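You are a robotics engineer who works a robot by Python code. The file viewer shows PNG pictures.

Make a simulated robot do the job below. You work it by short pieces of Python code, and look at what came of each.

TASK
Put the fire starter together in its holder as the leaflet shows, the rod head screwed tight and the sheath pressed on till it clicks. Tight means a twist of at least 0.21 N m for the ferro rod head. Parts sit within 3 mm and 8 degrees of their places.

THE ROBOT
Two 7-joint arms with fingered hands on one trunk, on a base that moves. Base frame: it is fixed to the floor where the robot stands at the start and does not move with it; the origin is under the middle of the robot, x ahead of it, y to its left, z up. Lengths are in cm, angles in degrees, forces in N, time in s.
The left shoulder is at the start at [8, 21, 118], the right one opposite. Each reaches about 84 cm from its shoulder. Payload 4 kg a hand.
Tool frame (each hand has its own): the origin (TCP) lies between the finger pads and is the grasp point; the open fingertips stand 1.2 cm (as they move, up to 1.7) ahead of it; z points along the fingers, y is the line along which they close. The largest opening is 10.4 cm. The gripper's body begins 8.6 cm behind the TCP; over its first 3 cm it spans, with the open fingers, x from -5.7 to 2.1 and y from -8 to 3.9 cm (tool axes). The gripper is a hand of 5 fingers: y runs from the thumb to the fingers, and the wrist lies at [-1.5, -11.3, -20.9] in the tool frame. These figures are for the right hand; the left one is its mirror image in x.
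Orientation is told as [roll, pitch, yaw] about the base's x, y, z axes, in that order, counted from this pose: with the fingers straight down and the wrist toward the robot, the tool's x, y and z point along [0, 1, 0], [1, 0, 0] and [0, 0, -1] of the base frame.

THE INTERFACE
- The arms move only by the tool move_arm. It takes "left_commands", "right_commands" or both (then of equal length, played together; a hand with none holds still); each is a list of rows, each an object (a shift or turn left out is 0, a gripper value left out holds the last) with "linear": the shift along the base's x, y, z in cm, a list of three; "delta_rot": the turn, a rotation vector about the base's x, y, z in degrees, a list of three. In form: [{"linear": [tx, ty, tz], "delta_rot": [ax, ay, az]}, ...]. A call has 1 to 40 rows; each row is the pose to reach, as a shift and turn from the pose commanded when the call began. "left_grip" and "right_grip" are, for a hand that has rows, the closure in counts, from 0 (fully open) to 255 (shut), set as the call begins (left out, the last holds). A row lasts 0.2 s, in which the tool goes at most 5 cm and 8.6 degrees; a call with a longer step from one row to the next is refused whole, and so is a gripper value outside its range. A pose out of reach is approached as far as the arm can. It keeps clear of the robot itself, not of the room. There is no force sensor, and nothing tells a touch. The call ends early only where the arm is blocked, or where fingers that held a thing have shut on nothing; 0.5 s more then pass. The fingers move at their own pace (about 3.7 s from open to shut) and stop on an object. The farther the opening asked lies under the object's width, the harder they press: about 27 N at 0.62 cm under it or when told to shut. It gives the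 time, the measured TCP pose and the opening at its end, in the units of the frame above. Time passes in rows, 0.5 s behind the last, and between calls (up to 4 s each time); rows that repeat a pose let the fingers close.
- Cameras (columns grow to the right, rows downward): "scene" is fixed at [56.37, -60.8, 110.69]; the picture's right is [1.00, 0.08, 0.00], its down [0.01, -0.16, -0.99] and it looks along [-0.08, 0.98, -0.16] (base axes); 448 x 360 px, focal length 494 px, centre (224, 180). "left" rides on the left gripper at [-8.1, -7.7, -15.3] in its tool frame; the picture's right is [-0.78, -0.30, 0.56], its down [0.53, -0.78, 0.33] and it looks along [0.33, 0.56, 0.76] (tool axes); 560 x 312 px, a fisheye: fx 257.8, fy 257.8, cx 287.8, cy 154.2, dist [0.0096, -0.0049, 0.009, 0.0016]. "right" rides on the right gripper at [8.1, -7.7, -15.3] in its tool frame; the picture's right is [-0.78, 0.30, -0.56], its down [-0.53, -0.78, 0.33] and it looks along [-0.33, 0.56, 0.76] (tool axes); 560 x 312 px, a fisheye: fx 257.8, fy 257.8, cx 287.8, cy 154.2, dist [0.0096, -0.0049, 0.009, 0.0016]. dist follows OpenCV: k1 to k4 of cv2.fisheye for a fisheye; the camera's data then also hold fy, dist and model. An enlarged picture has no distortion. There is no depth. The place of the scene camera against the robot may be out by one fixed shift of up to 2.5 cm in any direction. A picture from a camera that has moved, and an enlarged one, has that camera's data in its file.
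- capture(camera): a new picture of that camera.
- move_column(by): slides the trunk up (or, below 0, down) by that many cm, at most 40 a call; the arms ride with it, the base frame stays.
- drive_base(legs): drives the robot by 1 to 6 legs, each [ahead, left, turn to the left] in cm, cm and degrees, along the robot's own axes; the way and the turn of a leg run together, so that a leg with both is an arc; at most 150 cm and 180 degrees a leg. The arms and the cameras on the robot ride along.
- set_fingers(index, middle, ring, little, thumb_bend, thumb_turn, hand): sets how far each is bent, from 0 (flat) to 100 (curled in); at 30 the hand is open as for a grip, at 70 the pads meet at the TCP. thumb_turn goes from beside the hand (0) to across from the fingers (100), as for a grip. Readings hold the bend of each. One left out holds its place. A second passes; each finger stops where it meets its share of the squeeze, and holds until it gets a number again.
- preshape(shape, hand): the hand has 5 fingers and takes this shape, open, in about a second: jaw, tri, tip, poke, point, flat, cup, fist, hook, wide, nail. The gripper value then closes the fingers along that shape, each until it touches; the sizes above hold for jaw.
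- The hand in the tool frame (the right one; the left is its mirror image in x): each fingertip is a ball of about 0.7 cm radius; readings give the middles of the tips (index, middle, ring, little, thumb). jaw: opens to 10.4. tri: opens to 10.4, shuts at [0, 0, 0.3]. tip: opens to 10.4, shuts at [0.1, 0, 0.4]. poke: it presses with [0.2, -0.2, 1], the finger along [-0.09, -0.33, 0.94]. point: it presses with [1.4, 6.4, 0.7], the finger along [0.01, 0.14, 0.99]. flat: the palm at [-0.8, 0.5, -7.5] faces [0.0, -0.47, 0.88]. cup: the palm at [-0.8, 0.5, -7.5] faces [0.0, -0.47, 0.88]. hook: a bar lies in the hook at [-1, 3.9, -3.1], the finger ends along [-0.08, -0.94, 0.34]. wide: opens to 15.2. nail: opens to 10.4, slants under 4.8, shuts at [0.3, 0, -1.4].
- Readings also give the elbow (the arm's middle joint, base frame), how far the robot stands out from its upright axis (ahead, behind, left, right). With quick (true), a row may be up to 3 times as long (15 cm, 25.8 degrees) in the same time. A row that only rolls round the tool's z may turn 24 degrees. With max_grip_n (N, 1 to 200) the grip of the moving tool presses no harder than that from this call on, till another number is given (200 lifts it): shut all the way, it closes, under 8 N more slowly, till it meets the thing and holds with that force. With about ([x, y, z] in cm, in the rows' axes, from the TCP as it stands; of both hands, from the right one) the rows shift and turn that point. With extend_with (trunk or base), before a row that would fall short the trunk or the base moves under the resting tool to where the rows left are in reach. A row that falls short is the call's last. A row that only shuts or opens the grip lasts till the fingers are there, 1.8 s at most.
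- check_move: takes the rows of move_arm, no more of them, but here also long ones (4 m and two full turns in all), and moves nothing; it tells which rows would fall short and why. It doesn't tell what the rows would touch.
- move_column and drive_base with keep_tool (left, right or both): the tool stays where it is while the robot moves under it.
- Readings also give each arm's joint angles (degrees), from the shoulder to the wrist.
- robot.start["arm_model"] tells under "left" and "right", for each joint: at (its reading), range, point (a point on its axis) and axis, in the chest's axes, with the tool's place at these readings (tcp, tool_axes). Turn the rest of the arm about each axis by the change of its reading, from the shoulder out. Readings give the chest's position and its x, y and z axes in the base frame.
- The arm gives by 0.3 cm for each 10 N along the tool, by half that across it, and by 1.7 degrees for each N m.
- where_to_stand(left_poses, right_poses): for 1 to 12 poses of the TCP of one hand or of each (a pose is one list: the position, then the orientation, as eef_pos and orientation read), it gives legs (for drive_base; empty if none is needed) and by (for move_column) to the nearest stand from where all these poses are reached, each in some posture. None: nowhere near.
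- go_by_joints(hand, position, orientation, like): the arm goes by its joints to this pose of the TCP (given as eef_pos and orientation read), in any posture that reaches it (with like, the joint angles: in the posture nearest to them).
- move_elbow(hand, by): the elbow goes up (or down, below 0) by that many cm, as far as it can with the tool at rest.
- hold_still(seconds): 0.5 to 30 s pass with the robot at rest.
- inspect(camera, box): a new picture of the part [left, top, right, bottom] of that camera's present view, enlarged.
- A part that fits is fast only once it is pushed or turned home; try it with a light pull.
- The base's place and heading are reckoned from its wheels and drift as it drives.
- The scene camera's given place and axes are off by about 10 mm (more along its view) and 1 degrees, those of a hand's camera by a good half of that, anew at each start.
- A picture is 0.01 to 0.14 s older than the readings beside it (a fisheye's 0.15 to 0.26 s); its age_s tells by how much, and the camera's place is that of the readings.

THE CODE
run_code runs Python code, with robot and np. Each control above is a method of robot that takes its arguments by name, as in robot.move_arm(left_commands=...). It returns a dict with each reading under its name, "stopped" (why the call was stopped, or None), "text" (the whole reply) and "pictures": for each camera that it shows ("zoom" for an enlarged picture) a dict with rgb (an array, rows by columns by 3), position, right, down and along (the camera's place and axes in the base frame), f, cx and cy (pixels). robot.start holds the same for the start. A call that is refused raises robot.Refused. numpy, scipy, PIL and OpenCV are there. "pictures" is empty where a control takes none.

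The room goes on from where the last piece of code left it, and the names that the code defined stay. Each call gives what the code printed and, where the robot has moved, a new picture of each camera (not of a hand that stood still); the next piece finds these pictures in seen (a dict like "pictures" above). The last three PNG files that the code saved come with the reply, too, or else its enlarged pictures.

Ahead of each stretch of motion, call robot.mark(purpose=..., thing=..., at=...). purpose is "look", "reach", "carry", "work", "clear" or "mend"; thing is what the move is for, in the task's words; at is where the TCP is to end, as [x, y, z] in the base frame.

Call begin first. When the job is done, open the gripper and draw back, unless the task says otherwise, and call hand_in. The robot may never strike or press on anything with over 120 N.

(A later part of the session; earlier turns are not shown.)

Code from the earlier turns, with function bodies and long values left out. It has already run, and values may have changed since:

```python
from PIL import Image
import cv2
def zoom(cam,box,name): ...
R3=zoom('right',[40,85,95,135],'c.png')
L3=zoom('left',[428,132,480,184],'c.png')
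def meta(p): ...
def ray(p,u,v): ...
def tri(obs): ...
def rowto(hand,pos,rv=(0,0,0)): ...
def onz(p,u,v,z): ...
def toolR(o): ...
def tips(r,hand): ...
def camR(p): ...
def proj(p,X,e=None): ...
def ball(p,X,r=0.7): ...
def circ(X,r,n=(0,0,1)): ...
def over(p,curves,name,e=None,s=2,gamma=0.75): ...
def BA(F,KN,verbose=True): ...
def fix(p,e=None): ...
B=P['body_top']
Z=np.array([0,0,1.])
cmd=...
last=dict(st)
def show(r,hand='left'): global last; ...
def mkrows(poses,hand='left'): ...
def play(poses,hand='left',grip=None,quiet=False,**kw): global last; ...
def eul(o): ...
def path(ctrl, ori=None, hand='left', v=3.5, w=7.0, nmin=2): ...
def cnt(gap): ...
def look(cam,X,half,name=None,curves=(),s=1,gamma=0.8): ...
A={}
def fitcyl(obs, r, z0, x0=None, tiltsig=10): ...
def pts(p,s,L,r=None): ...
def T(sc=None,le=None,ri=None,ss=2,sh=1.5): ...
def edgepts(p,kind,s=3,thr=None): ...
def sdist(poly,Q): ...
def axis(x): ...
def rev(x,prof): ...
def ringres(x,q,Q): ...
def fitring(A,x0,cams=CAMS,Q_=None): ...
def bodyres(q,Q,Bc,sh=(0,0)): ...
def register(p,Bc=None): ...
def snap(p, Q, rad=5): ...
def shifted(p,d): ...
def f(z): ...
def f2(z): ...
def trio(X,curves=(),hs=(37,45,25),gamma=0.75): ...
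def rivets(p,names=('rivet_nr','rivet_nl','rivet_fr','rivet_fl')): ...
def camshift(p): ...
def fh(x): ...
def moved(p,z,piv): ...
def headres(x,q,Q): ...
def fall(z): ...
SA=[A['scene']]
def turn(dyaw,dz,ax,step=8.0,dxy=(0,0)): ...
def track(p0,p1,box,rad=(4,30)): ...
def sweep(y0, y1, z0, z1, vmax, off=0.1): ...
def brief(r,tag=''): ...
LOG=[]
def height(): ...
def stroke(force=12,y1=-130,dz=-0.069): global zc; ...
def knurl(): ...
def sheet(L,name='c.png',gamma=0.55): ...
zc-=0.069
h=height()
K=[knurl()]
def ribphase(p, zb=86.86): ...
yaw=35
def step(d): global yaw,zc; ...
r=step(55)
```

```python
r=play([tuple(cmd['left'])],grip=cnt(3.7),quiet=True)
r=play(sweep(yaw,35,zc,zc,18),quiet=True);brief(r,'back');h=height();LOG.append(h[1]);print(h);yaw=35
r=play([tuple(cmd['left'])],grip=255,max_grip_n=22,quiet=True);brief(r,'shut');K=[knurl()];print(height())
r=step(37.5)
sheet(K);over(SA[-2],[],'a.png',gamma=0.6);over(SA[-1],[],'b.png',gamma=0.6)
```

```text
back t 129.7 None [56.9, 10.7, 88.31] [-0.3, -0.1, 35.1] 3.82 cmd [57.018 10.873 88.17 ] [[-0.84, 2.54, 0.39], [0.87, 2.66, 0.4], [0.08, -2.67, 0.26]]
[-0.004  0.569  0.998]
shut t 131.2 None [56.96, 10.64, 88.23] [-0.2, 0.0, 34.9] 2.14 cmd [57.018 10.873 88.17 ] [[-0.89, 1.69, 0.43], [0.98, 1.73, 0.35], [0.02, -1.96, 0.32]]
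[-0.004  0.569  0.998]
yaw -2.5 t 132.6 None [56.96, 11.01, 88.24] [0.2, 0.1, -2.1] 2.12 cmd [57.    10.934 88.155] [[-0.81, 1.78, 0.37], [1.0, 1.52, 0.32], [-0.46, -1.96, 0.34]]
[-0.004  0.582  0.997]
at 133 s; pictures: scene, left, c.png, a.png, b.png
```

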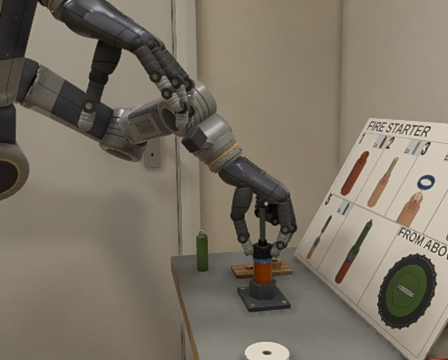

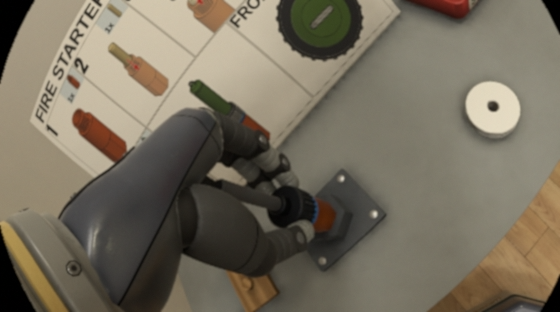

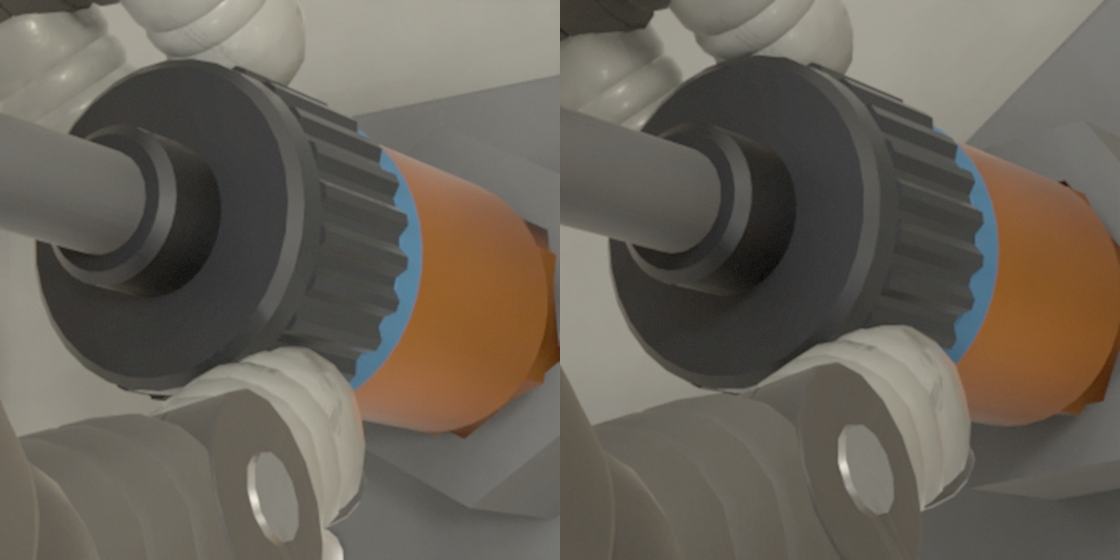

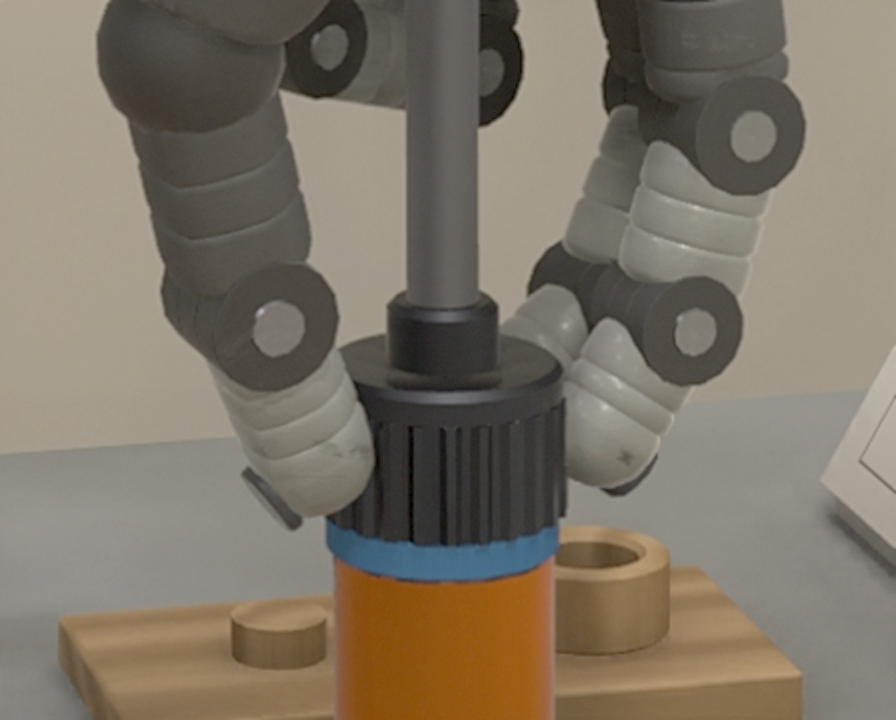

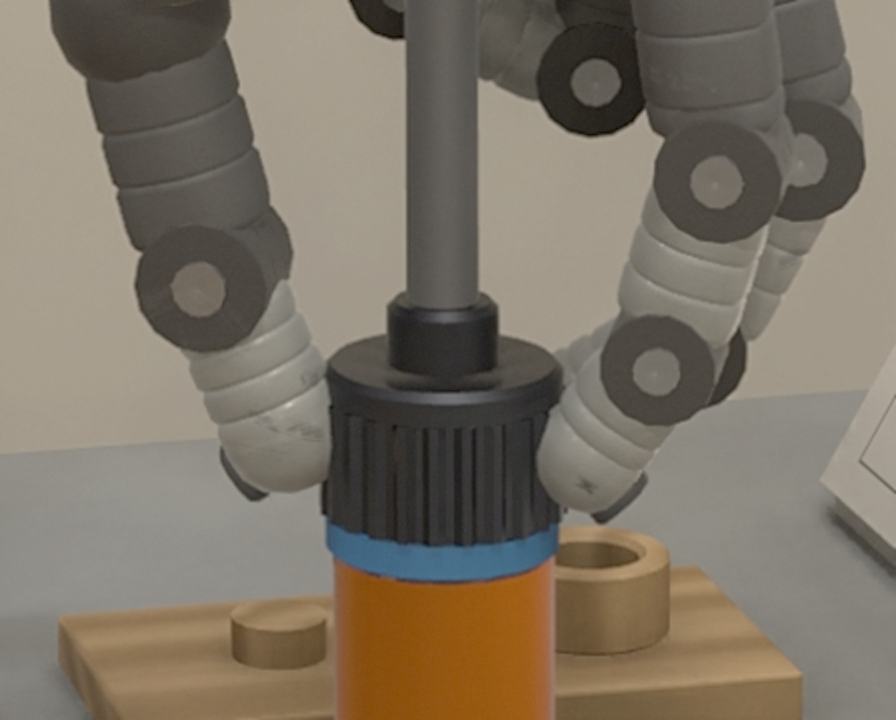

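```python
def strip(L,name='b.png'):
    im=np.concatenate([cv2.resize(p['rgb'][240:295,150:295],None,fx=6,fy=5,interpolation=cv2.INTER_CUBIC) for p in L],0)
    Image.fromarray((255*(im/255.)**0.45).astype(np.uint8)).save(name)
r=step(10)
sheet(K[-3:]);strip(SA[-3:])
```

```text
yaw -12.5 t 133.5 None [57.0, 11.02, 88.21] [-0.1, 0.0, -11.6] 2.13 cmd [57.002 10.952 88.151] [[-0.81, 1.78, 0.37], [1.09, 1.43, 0.27], [-0.46, -1.96, 0.34]]
[-0.004  0.582  0.996]
at 134 s; pictures: scene, left, c.png, b.png
```

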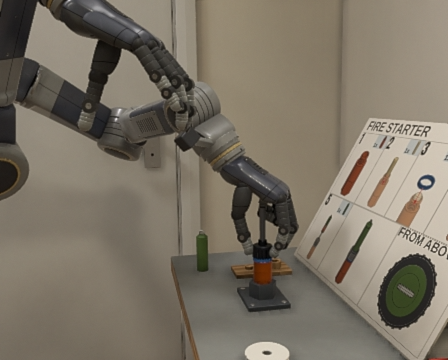

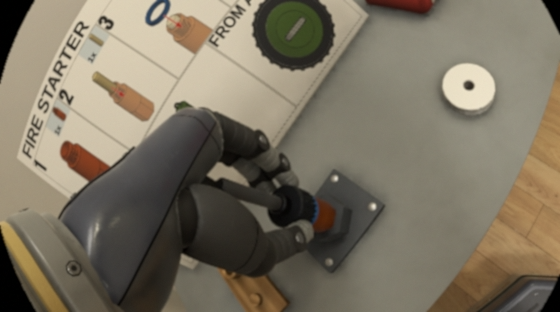

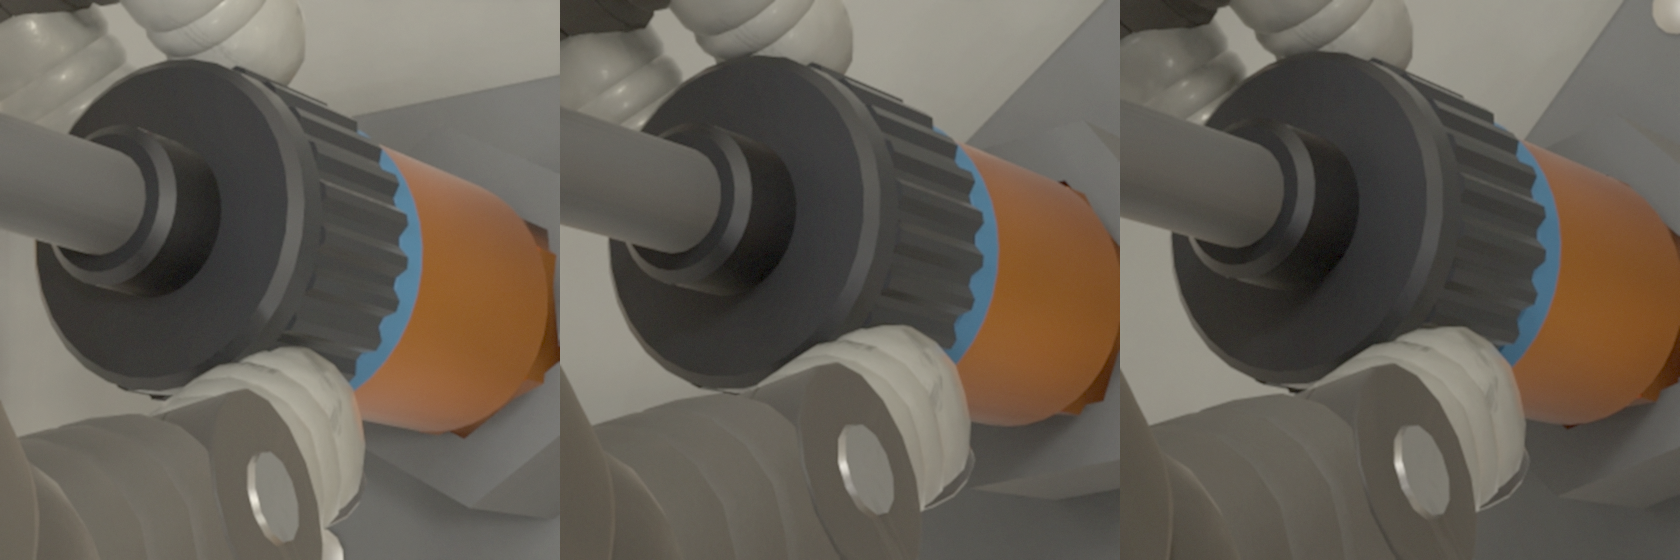

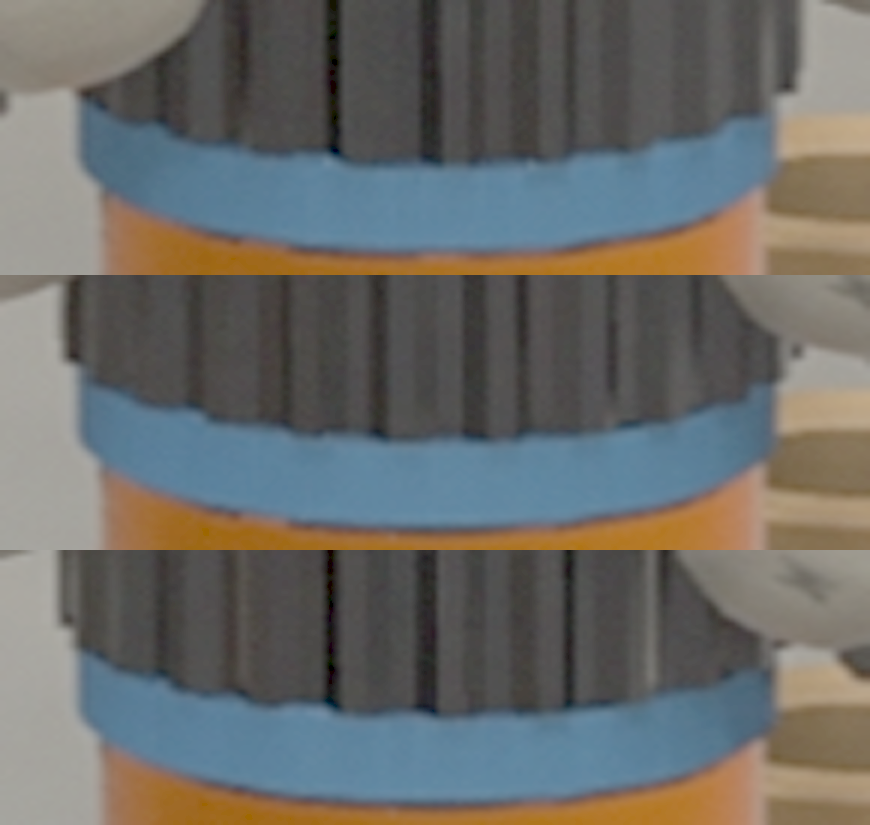

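```python
r=step(8)
sheet(K[-3:]);strip(SA[-3:])
```

```text
yaw -20.5 t 134.6 None [57.6, 11.16, 88.29] [0.2, -0.6, -20.3] 1.3 cmd [57.006 10.965 88.148] [[-0.8, 1.42, 0.4], [0.91, 0.9, 0.24], [1.11, 0.46, -0.57]]
[-0.025  0.629  0.876]
at 135 s; pictures: scene, left, c.png, b.png
```

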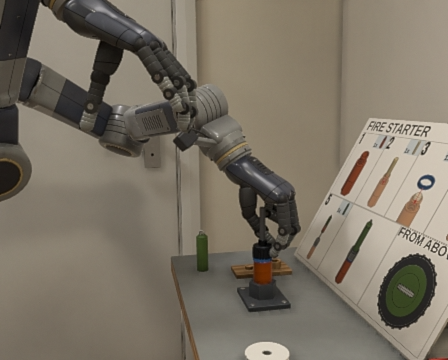

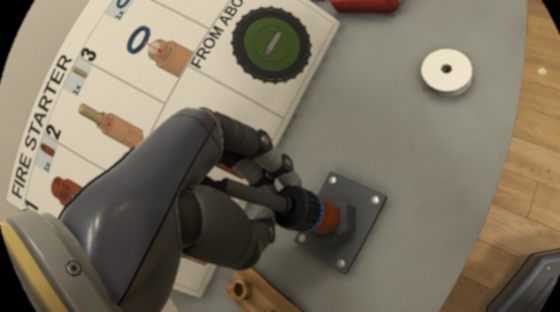

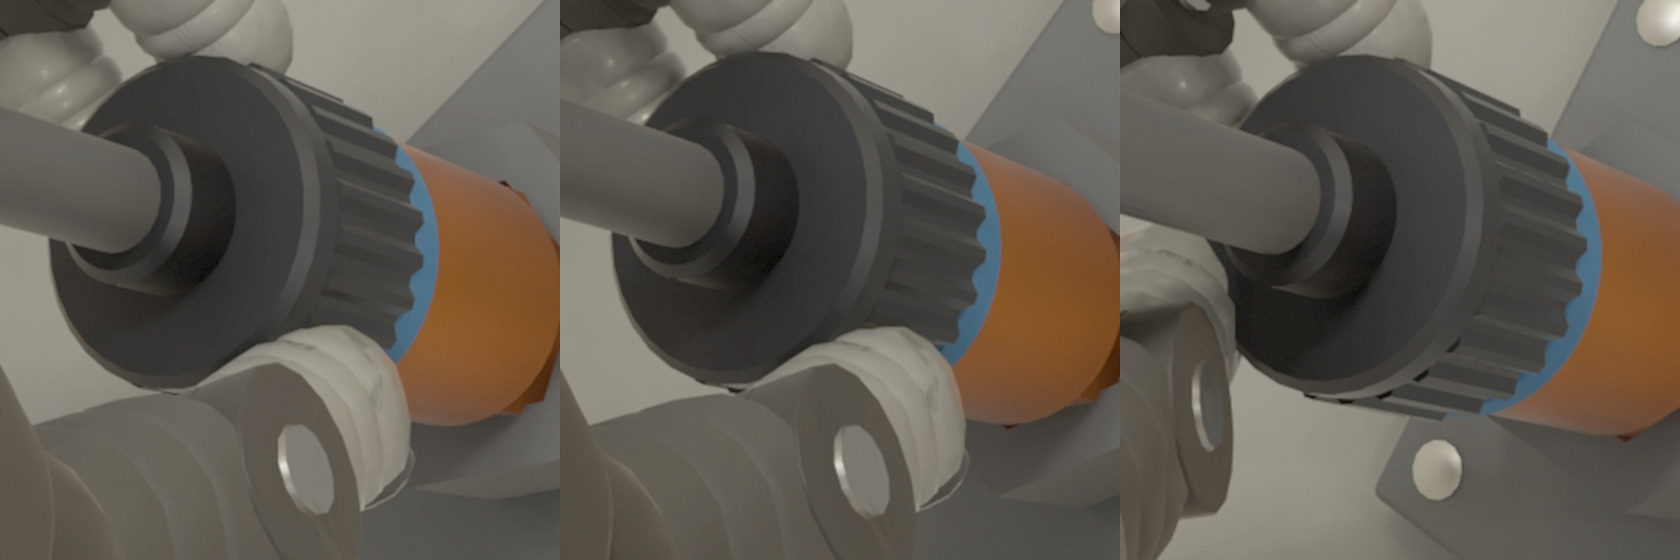

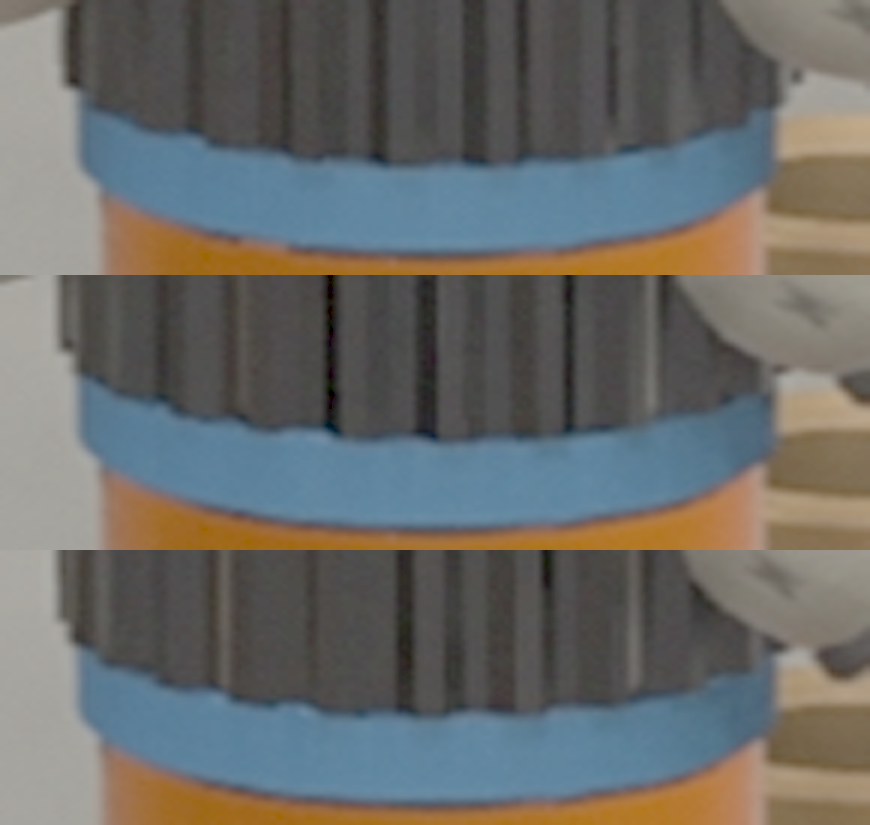

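```python
print(last['text']);tl=tips(last,'left');print(tl)
trio(B+3*Z,[],hs=(55,70,35),gamma=0.6)
```

```text
t: 134.6
left_eef_pos: [57.6, 11.16, 88.29]
left_orientation: [0.2, -0.6, -20.3]
left_finger_gap: 1.3
left_shape: tri
left_bend: [64.0, 70.0, 100.0, 100.0, 77.0, 100.0]
left_fingertips: [[-0.8, 1.42, 0.4], [0.91, 0.9, 0.24], [2.52, -0.47, -6.62], [3.68, -0.55, -7.12], [1.11, 0.46, -0.57]]
left_joint angles: [38.5, 63.8, -81.2, 89.4, 45.3, -64.2, 29.7]
left_elbow: [27.67, 39.03, 104.55]
right_eef_pos: [42.57, -5.25, 107.97]
right_orientation: [-0.1, 0.3, 0.0]
right_finger_gap: 10.36
right_shape: jaw
right_bend: [30.0, 30.0, 30.0, 30.0, 30.0, 97.0]
right_fingertips: [[0.58, 5.88, 0.32], [-1.08, 5.86, 0.47], [-2.74, 5.91, 0.06], [-4.34, 5.76, -1.88], [-0.04, -5.86, 0.21]]
right_joint angles: [-62.1, 63.2, 33.4, 114.8, -58.4, -115.7, -17.0]
right_elbow: [19.32, 2.34, 103.03]
left joints allow a turn about the tool's z of: [120.0, -150.0]
trunk travel left (down, up): [-55.5, 28.5]
robot x, y, heading: [-0.31, 0.02, 0.3]
stands out: [62.9, 27.0, 46.9, 29.6]
chest position: [0.69, 0.23, 118.02]
chest axes: [[1.0, -0.0002, -0.005], [0.0002, 1.0, -0.0015], [0.005, 0.0015, 1.0]]
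[[58.659  9.917 87.902]
 [58.762 11.701 88.063]
 [57.96  13.689 94.913]
 [58.282 14.805 95.417]
 [58.41  12.042 88.869]]
at 135 s; pictures: a.png, b.png, c.png
```

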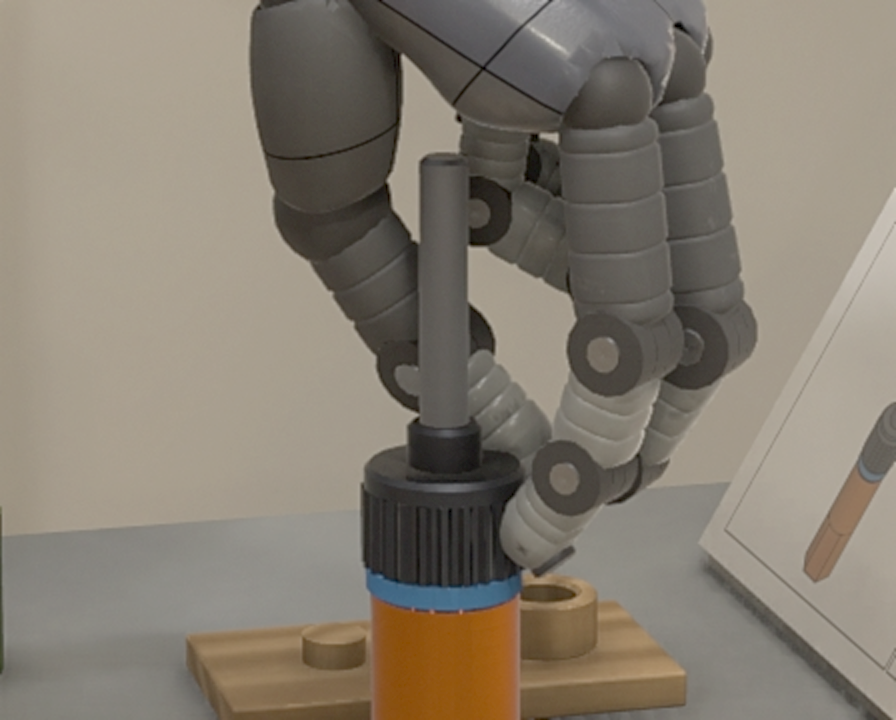

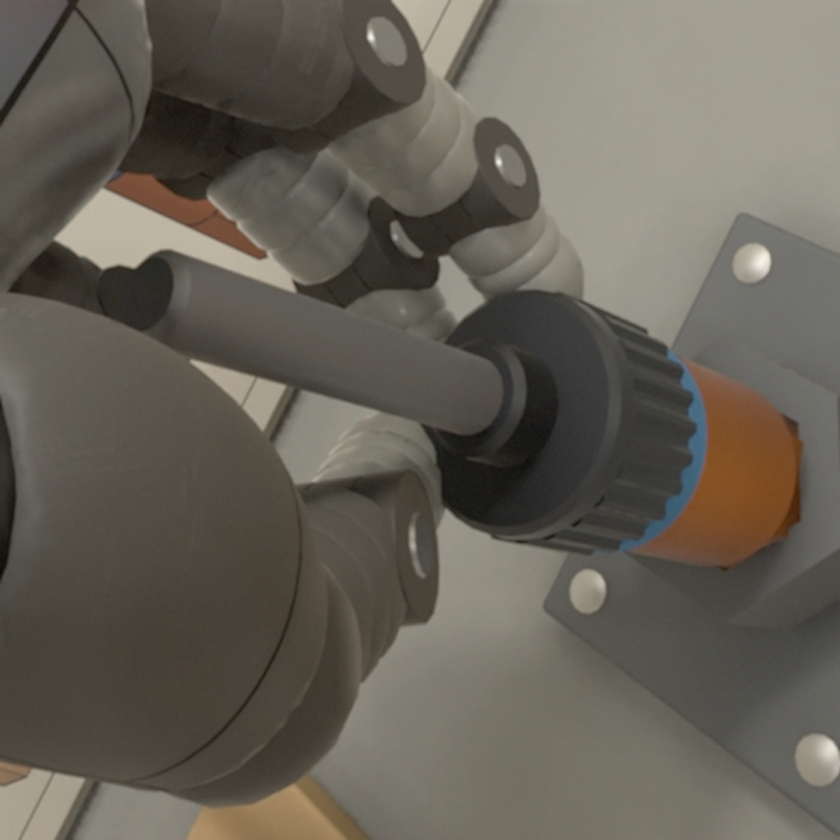

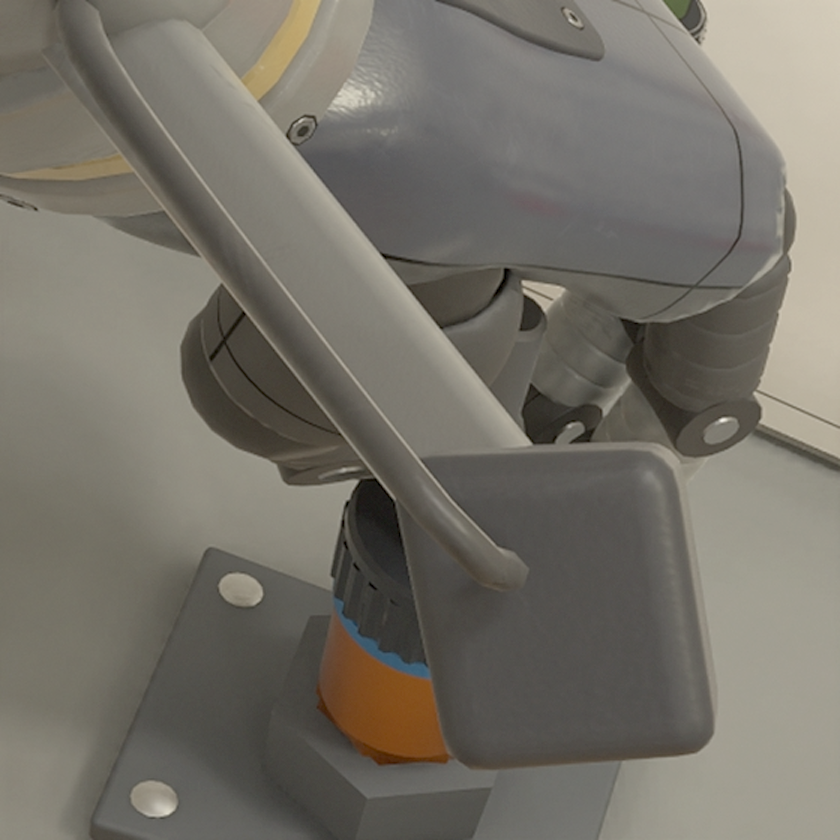

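```python
p_,R_=cmd['left']
offs=[(0.35,0.45,0),(0.8,0.7,0.05),(1.3,0.7,0.3),(1.7,0.6,0.7),(1.9,0.4,1.1),(1.95,0.3,1.4),(1.95,0.2,1.7),(1.95,0.1,2.0),(1.95,0.0,2.3)]
ps=[(p_+R_.apply([ty,tx,dz]),R_) for tx,ty,dz in offs]
robot.mark(purpose='clear',thing='ferro rod head',at=ps[-1][0].tolist())
r=play(ps,grip=cnt(4.4))
print(height());strip(SA[-3:],'c.png')
trio(B+3*Z,[],hs=(55,70,0),gamma=0.6)
```

```text
t 136.7 stopped None | pos [57.44, 12.54, 90.53] ori [0.0, 0.0, -20.5] gap 4.66
 cmd [57.689 12.792 90.448] [  0.    0.  -20.5] joints [39.7, 66.0, -78.6, 89.6, 49.3, -66.5, 26.6] chest [0.33, 0.1, 117.89]
 tips [[-0.93, 3.0, 0.48], [0.85, 2.93, 0.36], [2.54, -0.71, -5.57], [3.73, -0.91, -6.18], [0.0, -3.04, 0.34]] bend [53.0, 53.0, 95.0, 96.0, 52.0, 100.0]
[-0.008  0.569  0.995]
at 137 s; pictures: scene, left, c.png, a.png, b.png
```

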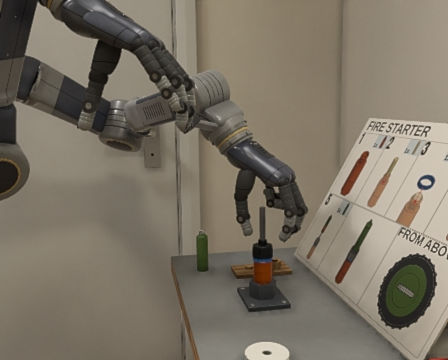

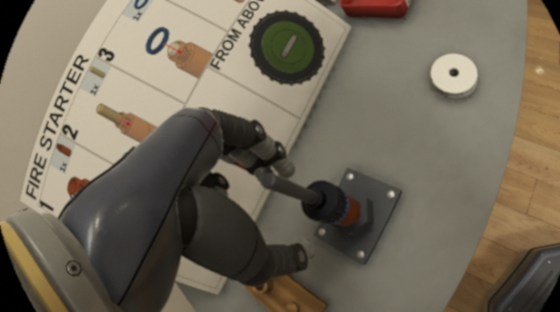

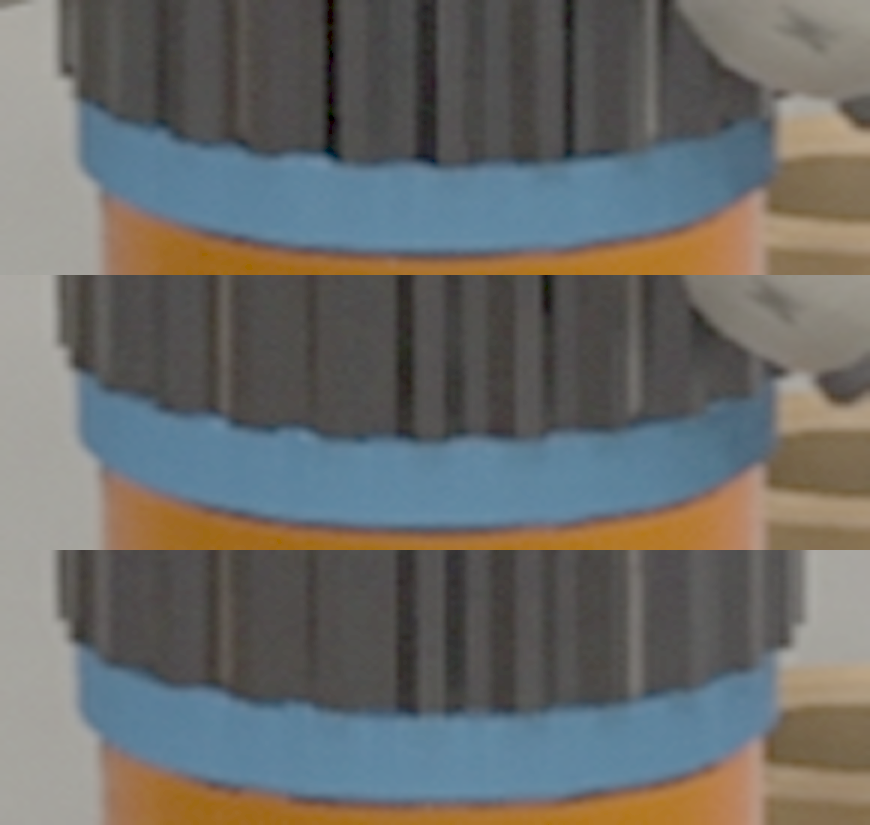

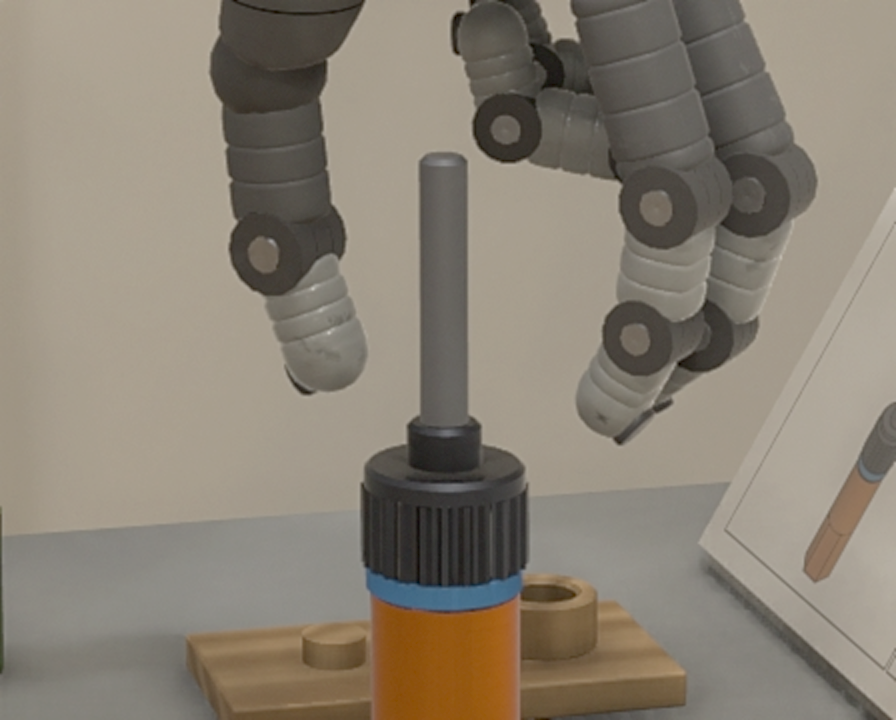

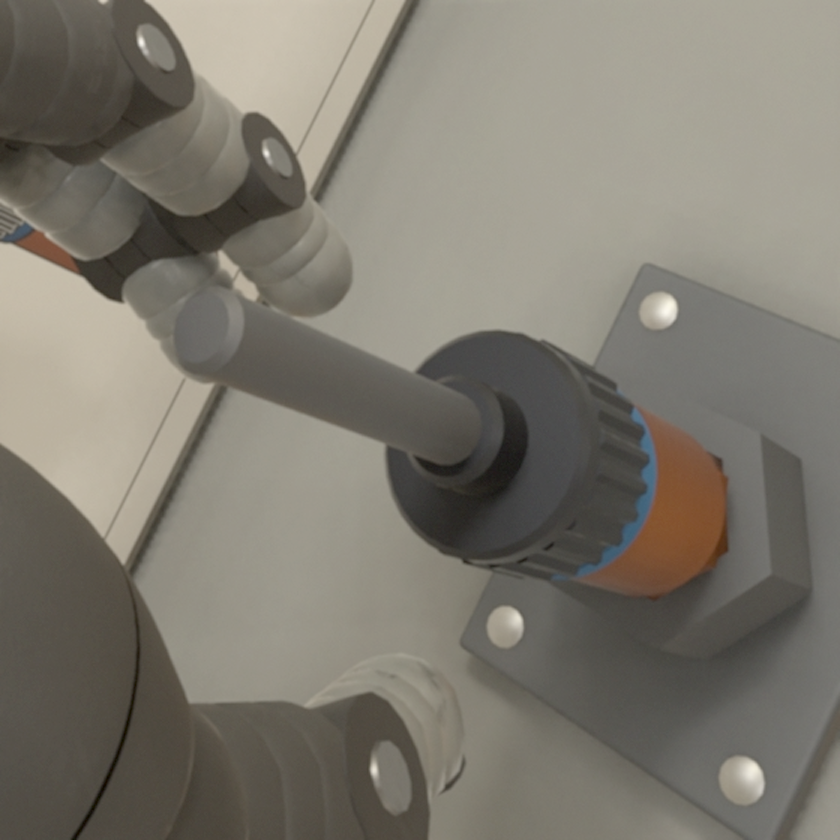

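```python
a_=onz(fix(L3),252,207,86.8);b_=onz(fix(L3),274,255,86.8);print(a_,b_,np.degrees(np.arctan2(*(a_-b_)[[1,0]])))
a_=onz(fix(R3),291,236,86.8);b_=onz(fix(R3),245,247,86.8);print(a_,b_,np.degrees(np.arctan2(*(a_-b_)[[1,0]])))
Sh=np.array([46.03,23.8,79.93])
SP=[(0.98,0.03),(0.98,6.28),(0.62,6.6)]
cur=rev([*Sh,0,0],SP)
A['scene']=look('scene',Sh+3.5*Z,37,'a.png',cur,s=2)
A['right']=look('right',Sh+3.5*Z,25,'b.png',cur,s=1.5)
z=look('scene',B+4*Z,40,'c.png',[circ([*B[:2],94.45],0.45),circ([*B[:2],88.7],0.7),circ([*B[:2],89.45],0.7)],s=2)
g=np.array([46.05,23.9,85.0])
ps=path([[58.5,17,94],[47,23.5,95],[*g[:2],93],g],ori=[0,0,10],v=3.2)
print(np.array([p for p,_ in ps]));print(robot.check_move(left_commands=mkrows(ps))['text'])
```

```text
[46.442 23.686 86.8  ] [45.575 23.93  86.8  ] -15.7151820341306
[46.429 23.62  86.8  ] [45.622 23.979 86.8  ] -23.98397900217014
[[57.726 13.213 90.788]
 [57.44  14.41  91.611]
 [56.353 16.118 92.51 ]
 [54.507 18.03  93.197]
 [52.154 19.964 93.502]
 [49.585 21.774 93.17 ]
 [47.355 23.172 91.686]
 [46.33  23.755 89.236]
 [46.089 23.882 87.031]
 [46.052 23.899 85.543]
 [46.05  23.9   85.   ]]
every row is in reach
left fingertips at the last pose, as now bent (base frame): [[49.0, 23.4, 84.6], [48.6, 25.1, 84.6], [44.8, 26.1, 90.6], [44.4, 27.2, 91.2], [42.9, 23.2, 84.7]]
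at 137 s; pictures: scene, a.png, b.png, c.png
```

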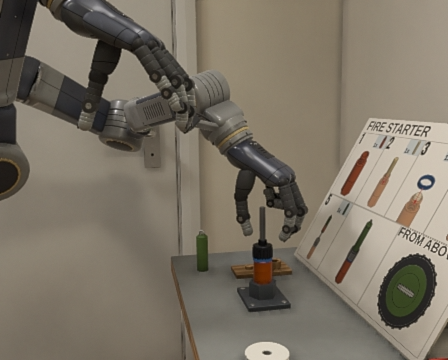

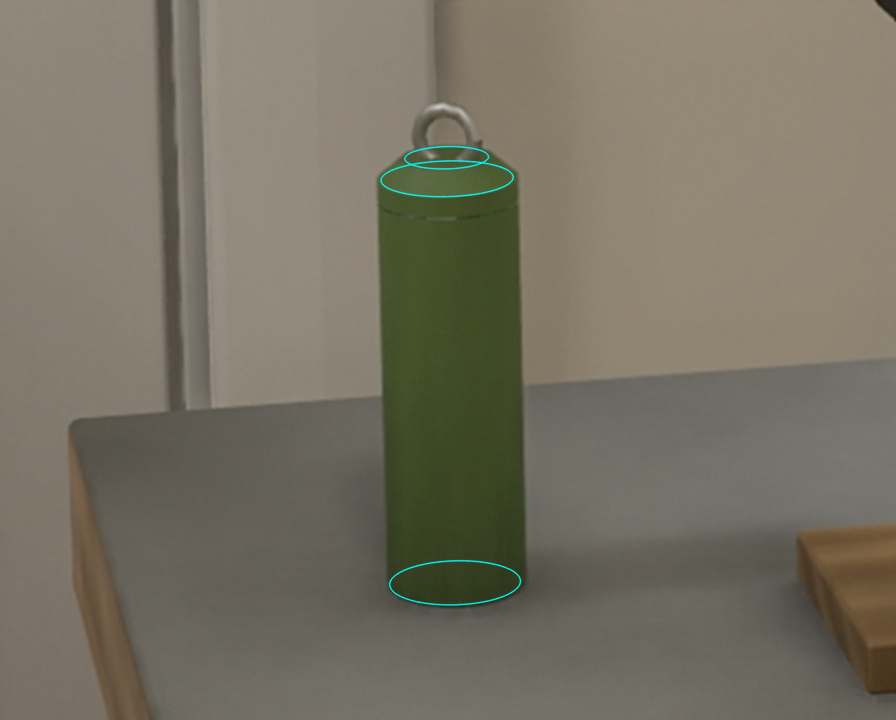

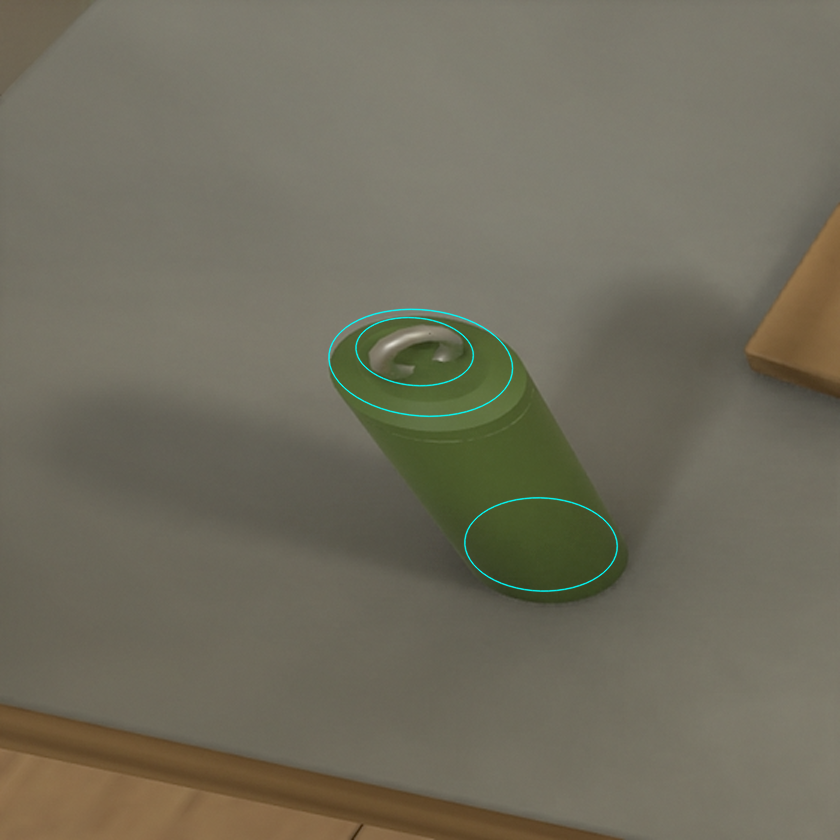

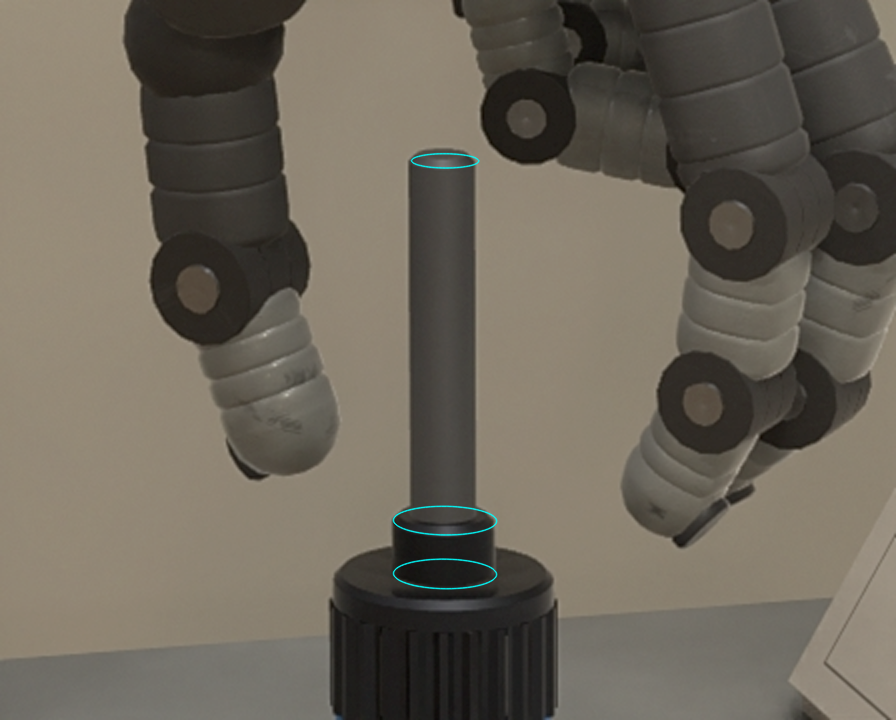

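```python
robot.mark(purpose='reach',thing='sheath',at=[45.95,23.77,85.0])
ps=path([[58.5,17,94],[46.5,23.9,95],[*g[:2],94],g],ori=[0,0,10],v=3.0)
r=play(ps,grip=cnt(3.8))
tl=tips(r,'left');print(tl[[0,1,4]])
Sh=np.array([46.05,23.78,79.92]);SP=[(1.04,0.03),(1.04,6.28),(0.66,6.62)]
trio(Sh+4*Z,rev([*Sh,0,0],SP),hs=(37,60,0),gamma=0.65)
```

```text
t 139.5 stopped None | pos [45.86, 23.81, 84.95] ori [-0.1, 0.0, 9.9] gap 3.55
 cmd [46.05 23.9  85.  ] [ 0.  0. 10.] joints [71.5, 51.7, -96.9, 114.9, 23.0, -77.1, 52.9] chest [0.34, 0.36, 117.91]
 tips [[-0.88, 2.64, 0.43], [0.86, 2.58, 0.35], [2.55, -0.73, -5.55], [3.59, -0.79, -6.13], [-0.02, -2.69, 0.38]] bend [55.0, 55.0, 95.0, 96.0, 57.0, 100.0]
[[48.612 23.396 84.522]
 [48.254 25.1   84.598]
 [43.214 23.327 84.57 ]]
at 140 s; pictures: scene, left, a.png, b.png
```

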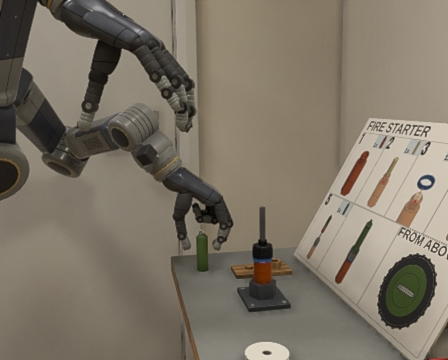

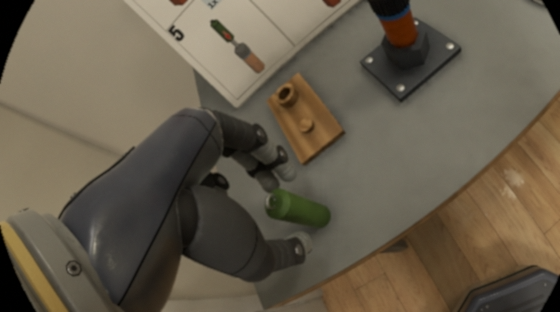

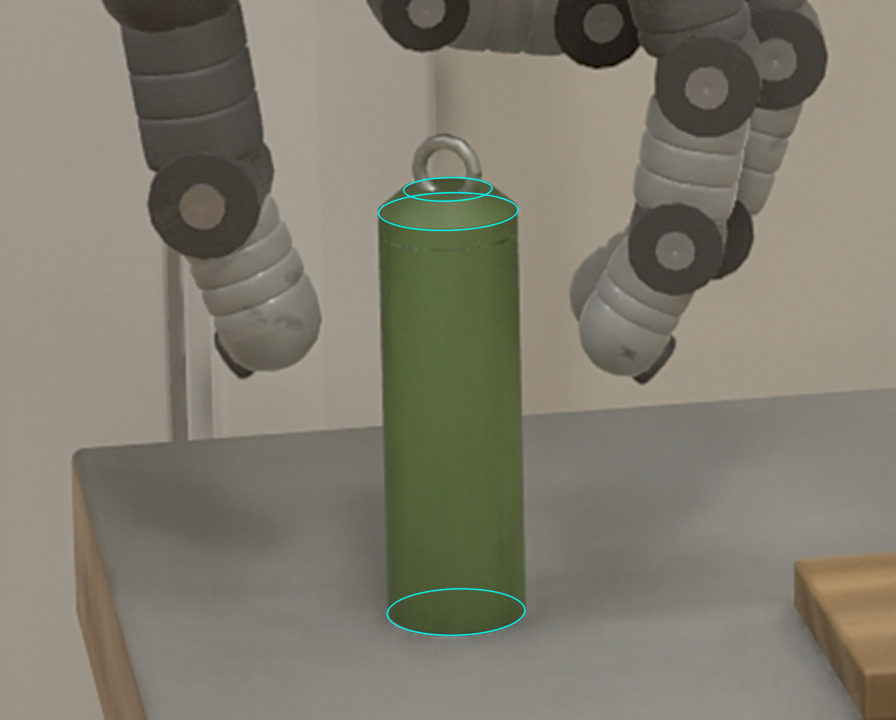

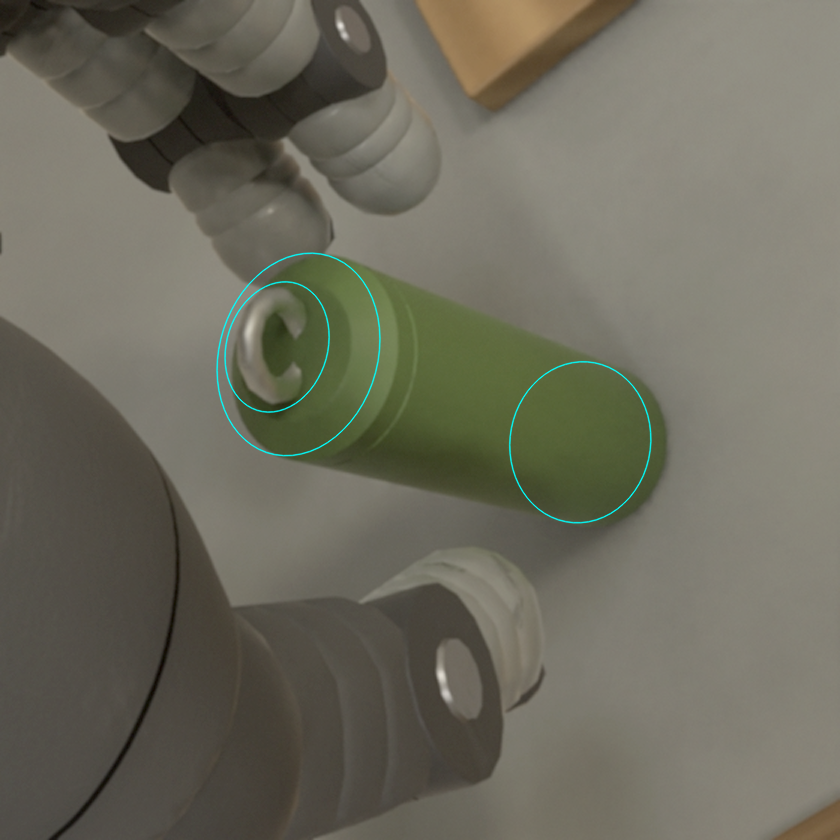

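```python
p_,R_=cmd['left'];p_=p_+[0.02,-0.08,0]
r=play([(p_,R_)]*4,grip=255,max_grip_n=14)
trio(Sh+4*Z,rev([*Sh,0,0],SP),hs=(37,60,0),gamma=0.65)
h=np.array([57.05,11.0,100.4])
ps=path([[*p_[:2],95],[*p_[:2],101],[*h[:2],104],h],ori=[0,0,-45],v=3.2)
print(np.array([np.r_[p,R.as_euler('xyz',degrees=True)[2],p+R.apply([-11.3,1.5,20.9]),p+R.apply([-7.7,-8.1,15.3])] for p,R in ps]));print(robot.check_move(left_commands=mkrows(ps))['text'])
```

```text
t 141.6 stopped None | pos [45.87, 23.77, 84.97] ori [-0.1, 0.0, 9.9] gap 0.99
 cmd [46.07 23.82 85.  ] [ 0.  0. 10.] joints [71.3, 51.7, -96.8, 114.9, 23.0, -77.2, 53.0] chest [0.34, 0.36, 117.91]
 tips [[-1.02, 1.15, 0.56], [0.88, 1.23, 0.29], [2.55, -0.7, -6.31], [3.53, -0.7, -6.81], [0.13, -1.57, 0.3]] bend [66.0, 67.0, 100.0, 100.0, 65.0, 100.0]
[[ 46.07   23.82   85.418   9.198  34.676  23.494 106.318  39.764  14.593 100.718]
 [ 46.073  23.817  86.589   6.953  34.674  23.938 107.489  39.41   14.844 101.889]
 [ 46.099  23.786  88.386   3.506  34.729  24.592 109.286  38.909  15.23  103.686]
 [ 46.218  23.647  90.678  -0.904  34.943  25.325 111.578  38.391  15.67  105.978]
 [ 46.575  23.23   93.294  -6.035  35.495  25.91  114.194  38.066  15.985 108.594]
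 [ 47.366  22.306  95.946 -11.647  36.602  26.057 116.846  38.19   15.928 111.246]
 [ 48.665  20.79   98.241 -17.5    38.339  25.619 119.141  38.886  15.381 113.541]
 [ 50.309  18.871  99.941 -23.353  40.529  24.727 120.841  40.029  14.487 115.241]
 [ 52.068  16.817 101.051 -28.965  42.907  23.602 121.951  41.408  13.459 116.351]
 [ 53.762  14.839 101.651 -34.096  45.246  22.415 122.551  42.845  12.448 116.951]
 [ 55.253  13.098 101.798 -38.506  47.344  21.307 122.698  44.185  11.553 117.098]
 [ 56.402  11.757 101.503 -41.953  49.001  20.426 122.403  45.261  10.88  116.803]
 [ 56.991  11.069 100.804 -44.198  49.935  20.022 121.704  45.823  10.63  116.104]
 [ 57.05   11.    100.4   -45.     50.12   20.051 121.3    45.878  10.717 115.7  ]]
every row is in reach
left fingertips at the last pose, as now bent (base frame): [[57.0, 9.4, 99.9], [58.4, 10.6, 100.1], [58.2, 13.1, 106.7], [59.0, 13.9, 107.2], [55.9, 12.0, 100.1]]
at 142 s; pictures: scene, left, a.png, b.png
```

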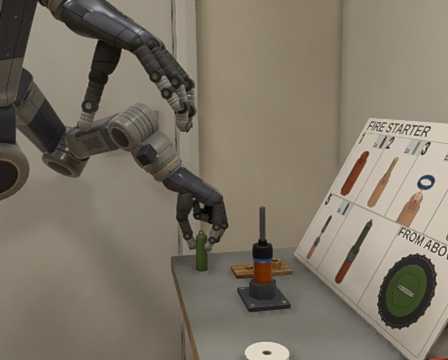

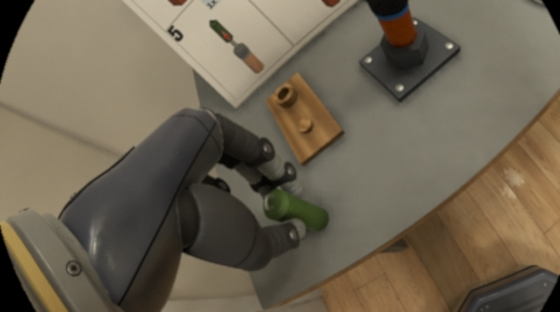

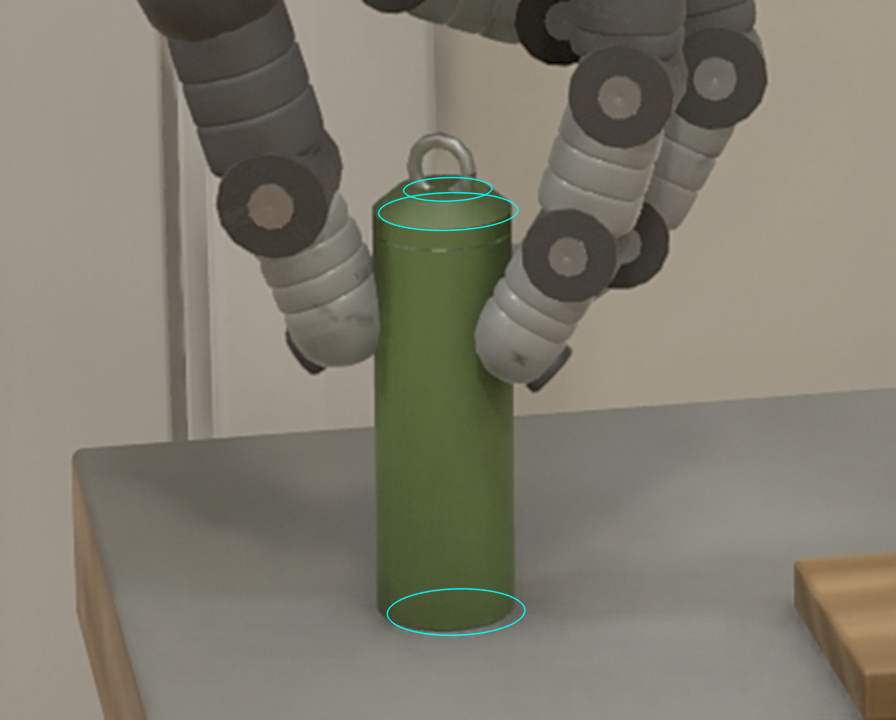

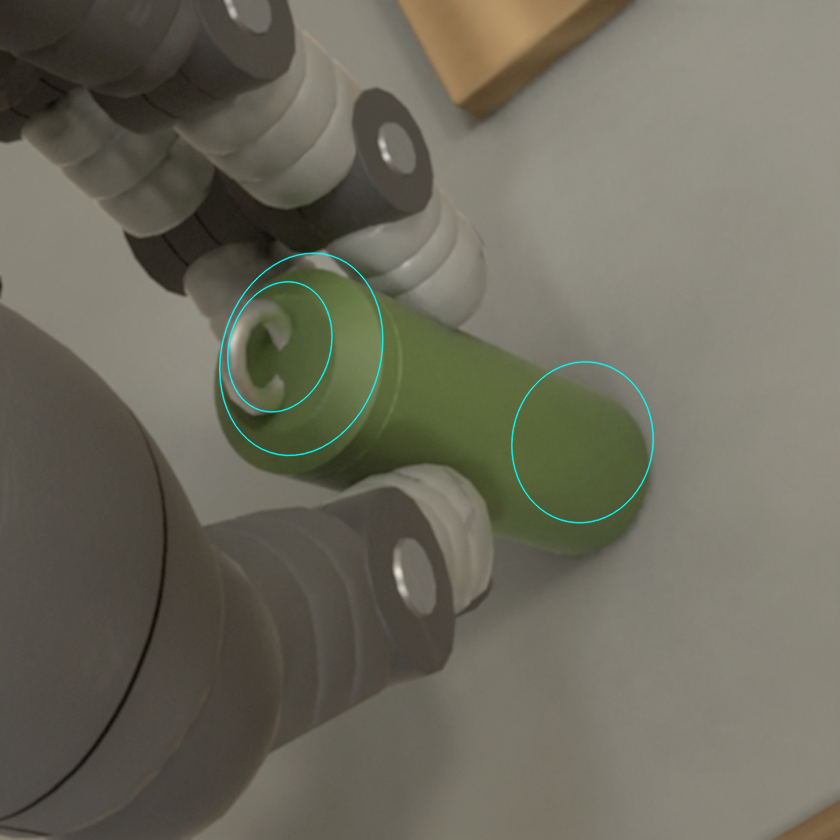

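```python
robot.mark(purpose='carry',thing='sheath',at=[57.0,10.8,94.6])
r=play(ps)
RT=np.array([56.98,10.75,94.5])
trio(RT+1*Z,[circ(RT,0.45),circ([*RT[:2],88.5],1.5),circ(RT+0.9*Z,1.04),circ(RT+7.1*Z,1.04)],hs=(50,55,35),gamma=0.65)
```

```text
t 144.7 stopped None | pos [57.01, 10.78, 100.49] ori [-0.3, 0.1, -44.9] gap 0.98
 cmd [ 57.05  11.   100.4 ] [  0.   0. -45.] joints [37.0, 78.0, -68.6, 84.0, 76.9, -72.6, -2.9] chest [0.27, 0.28, 117.85]
 tips [[-0.96, 1.1, 0.49], [0.88, 1.23, 0.29], [2.51, -0.42, -6.5], [3.64, -0.63, -7.1], [-0.01, -1.51, 0.35]] bend [65.0, 67.0, 100.0, 100.0, 65.0, 100.0]
at 145 s; pictures: scene, left, a.png, b.png, c.png
```

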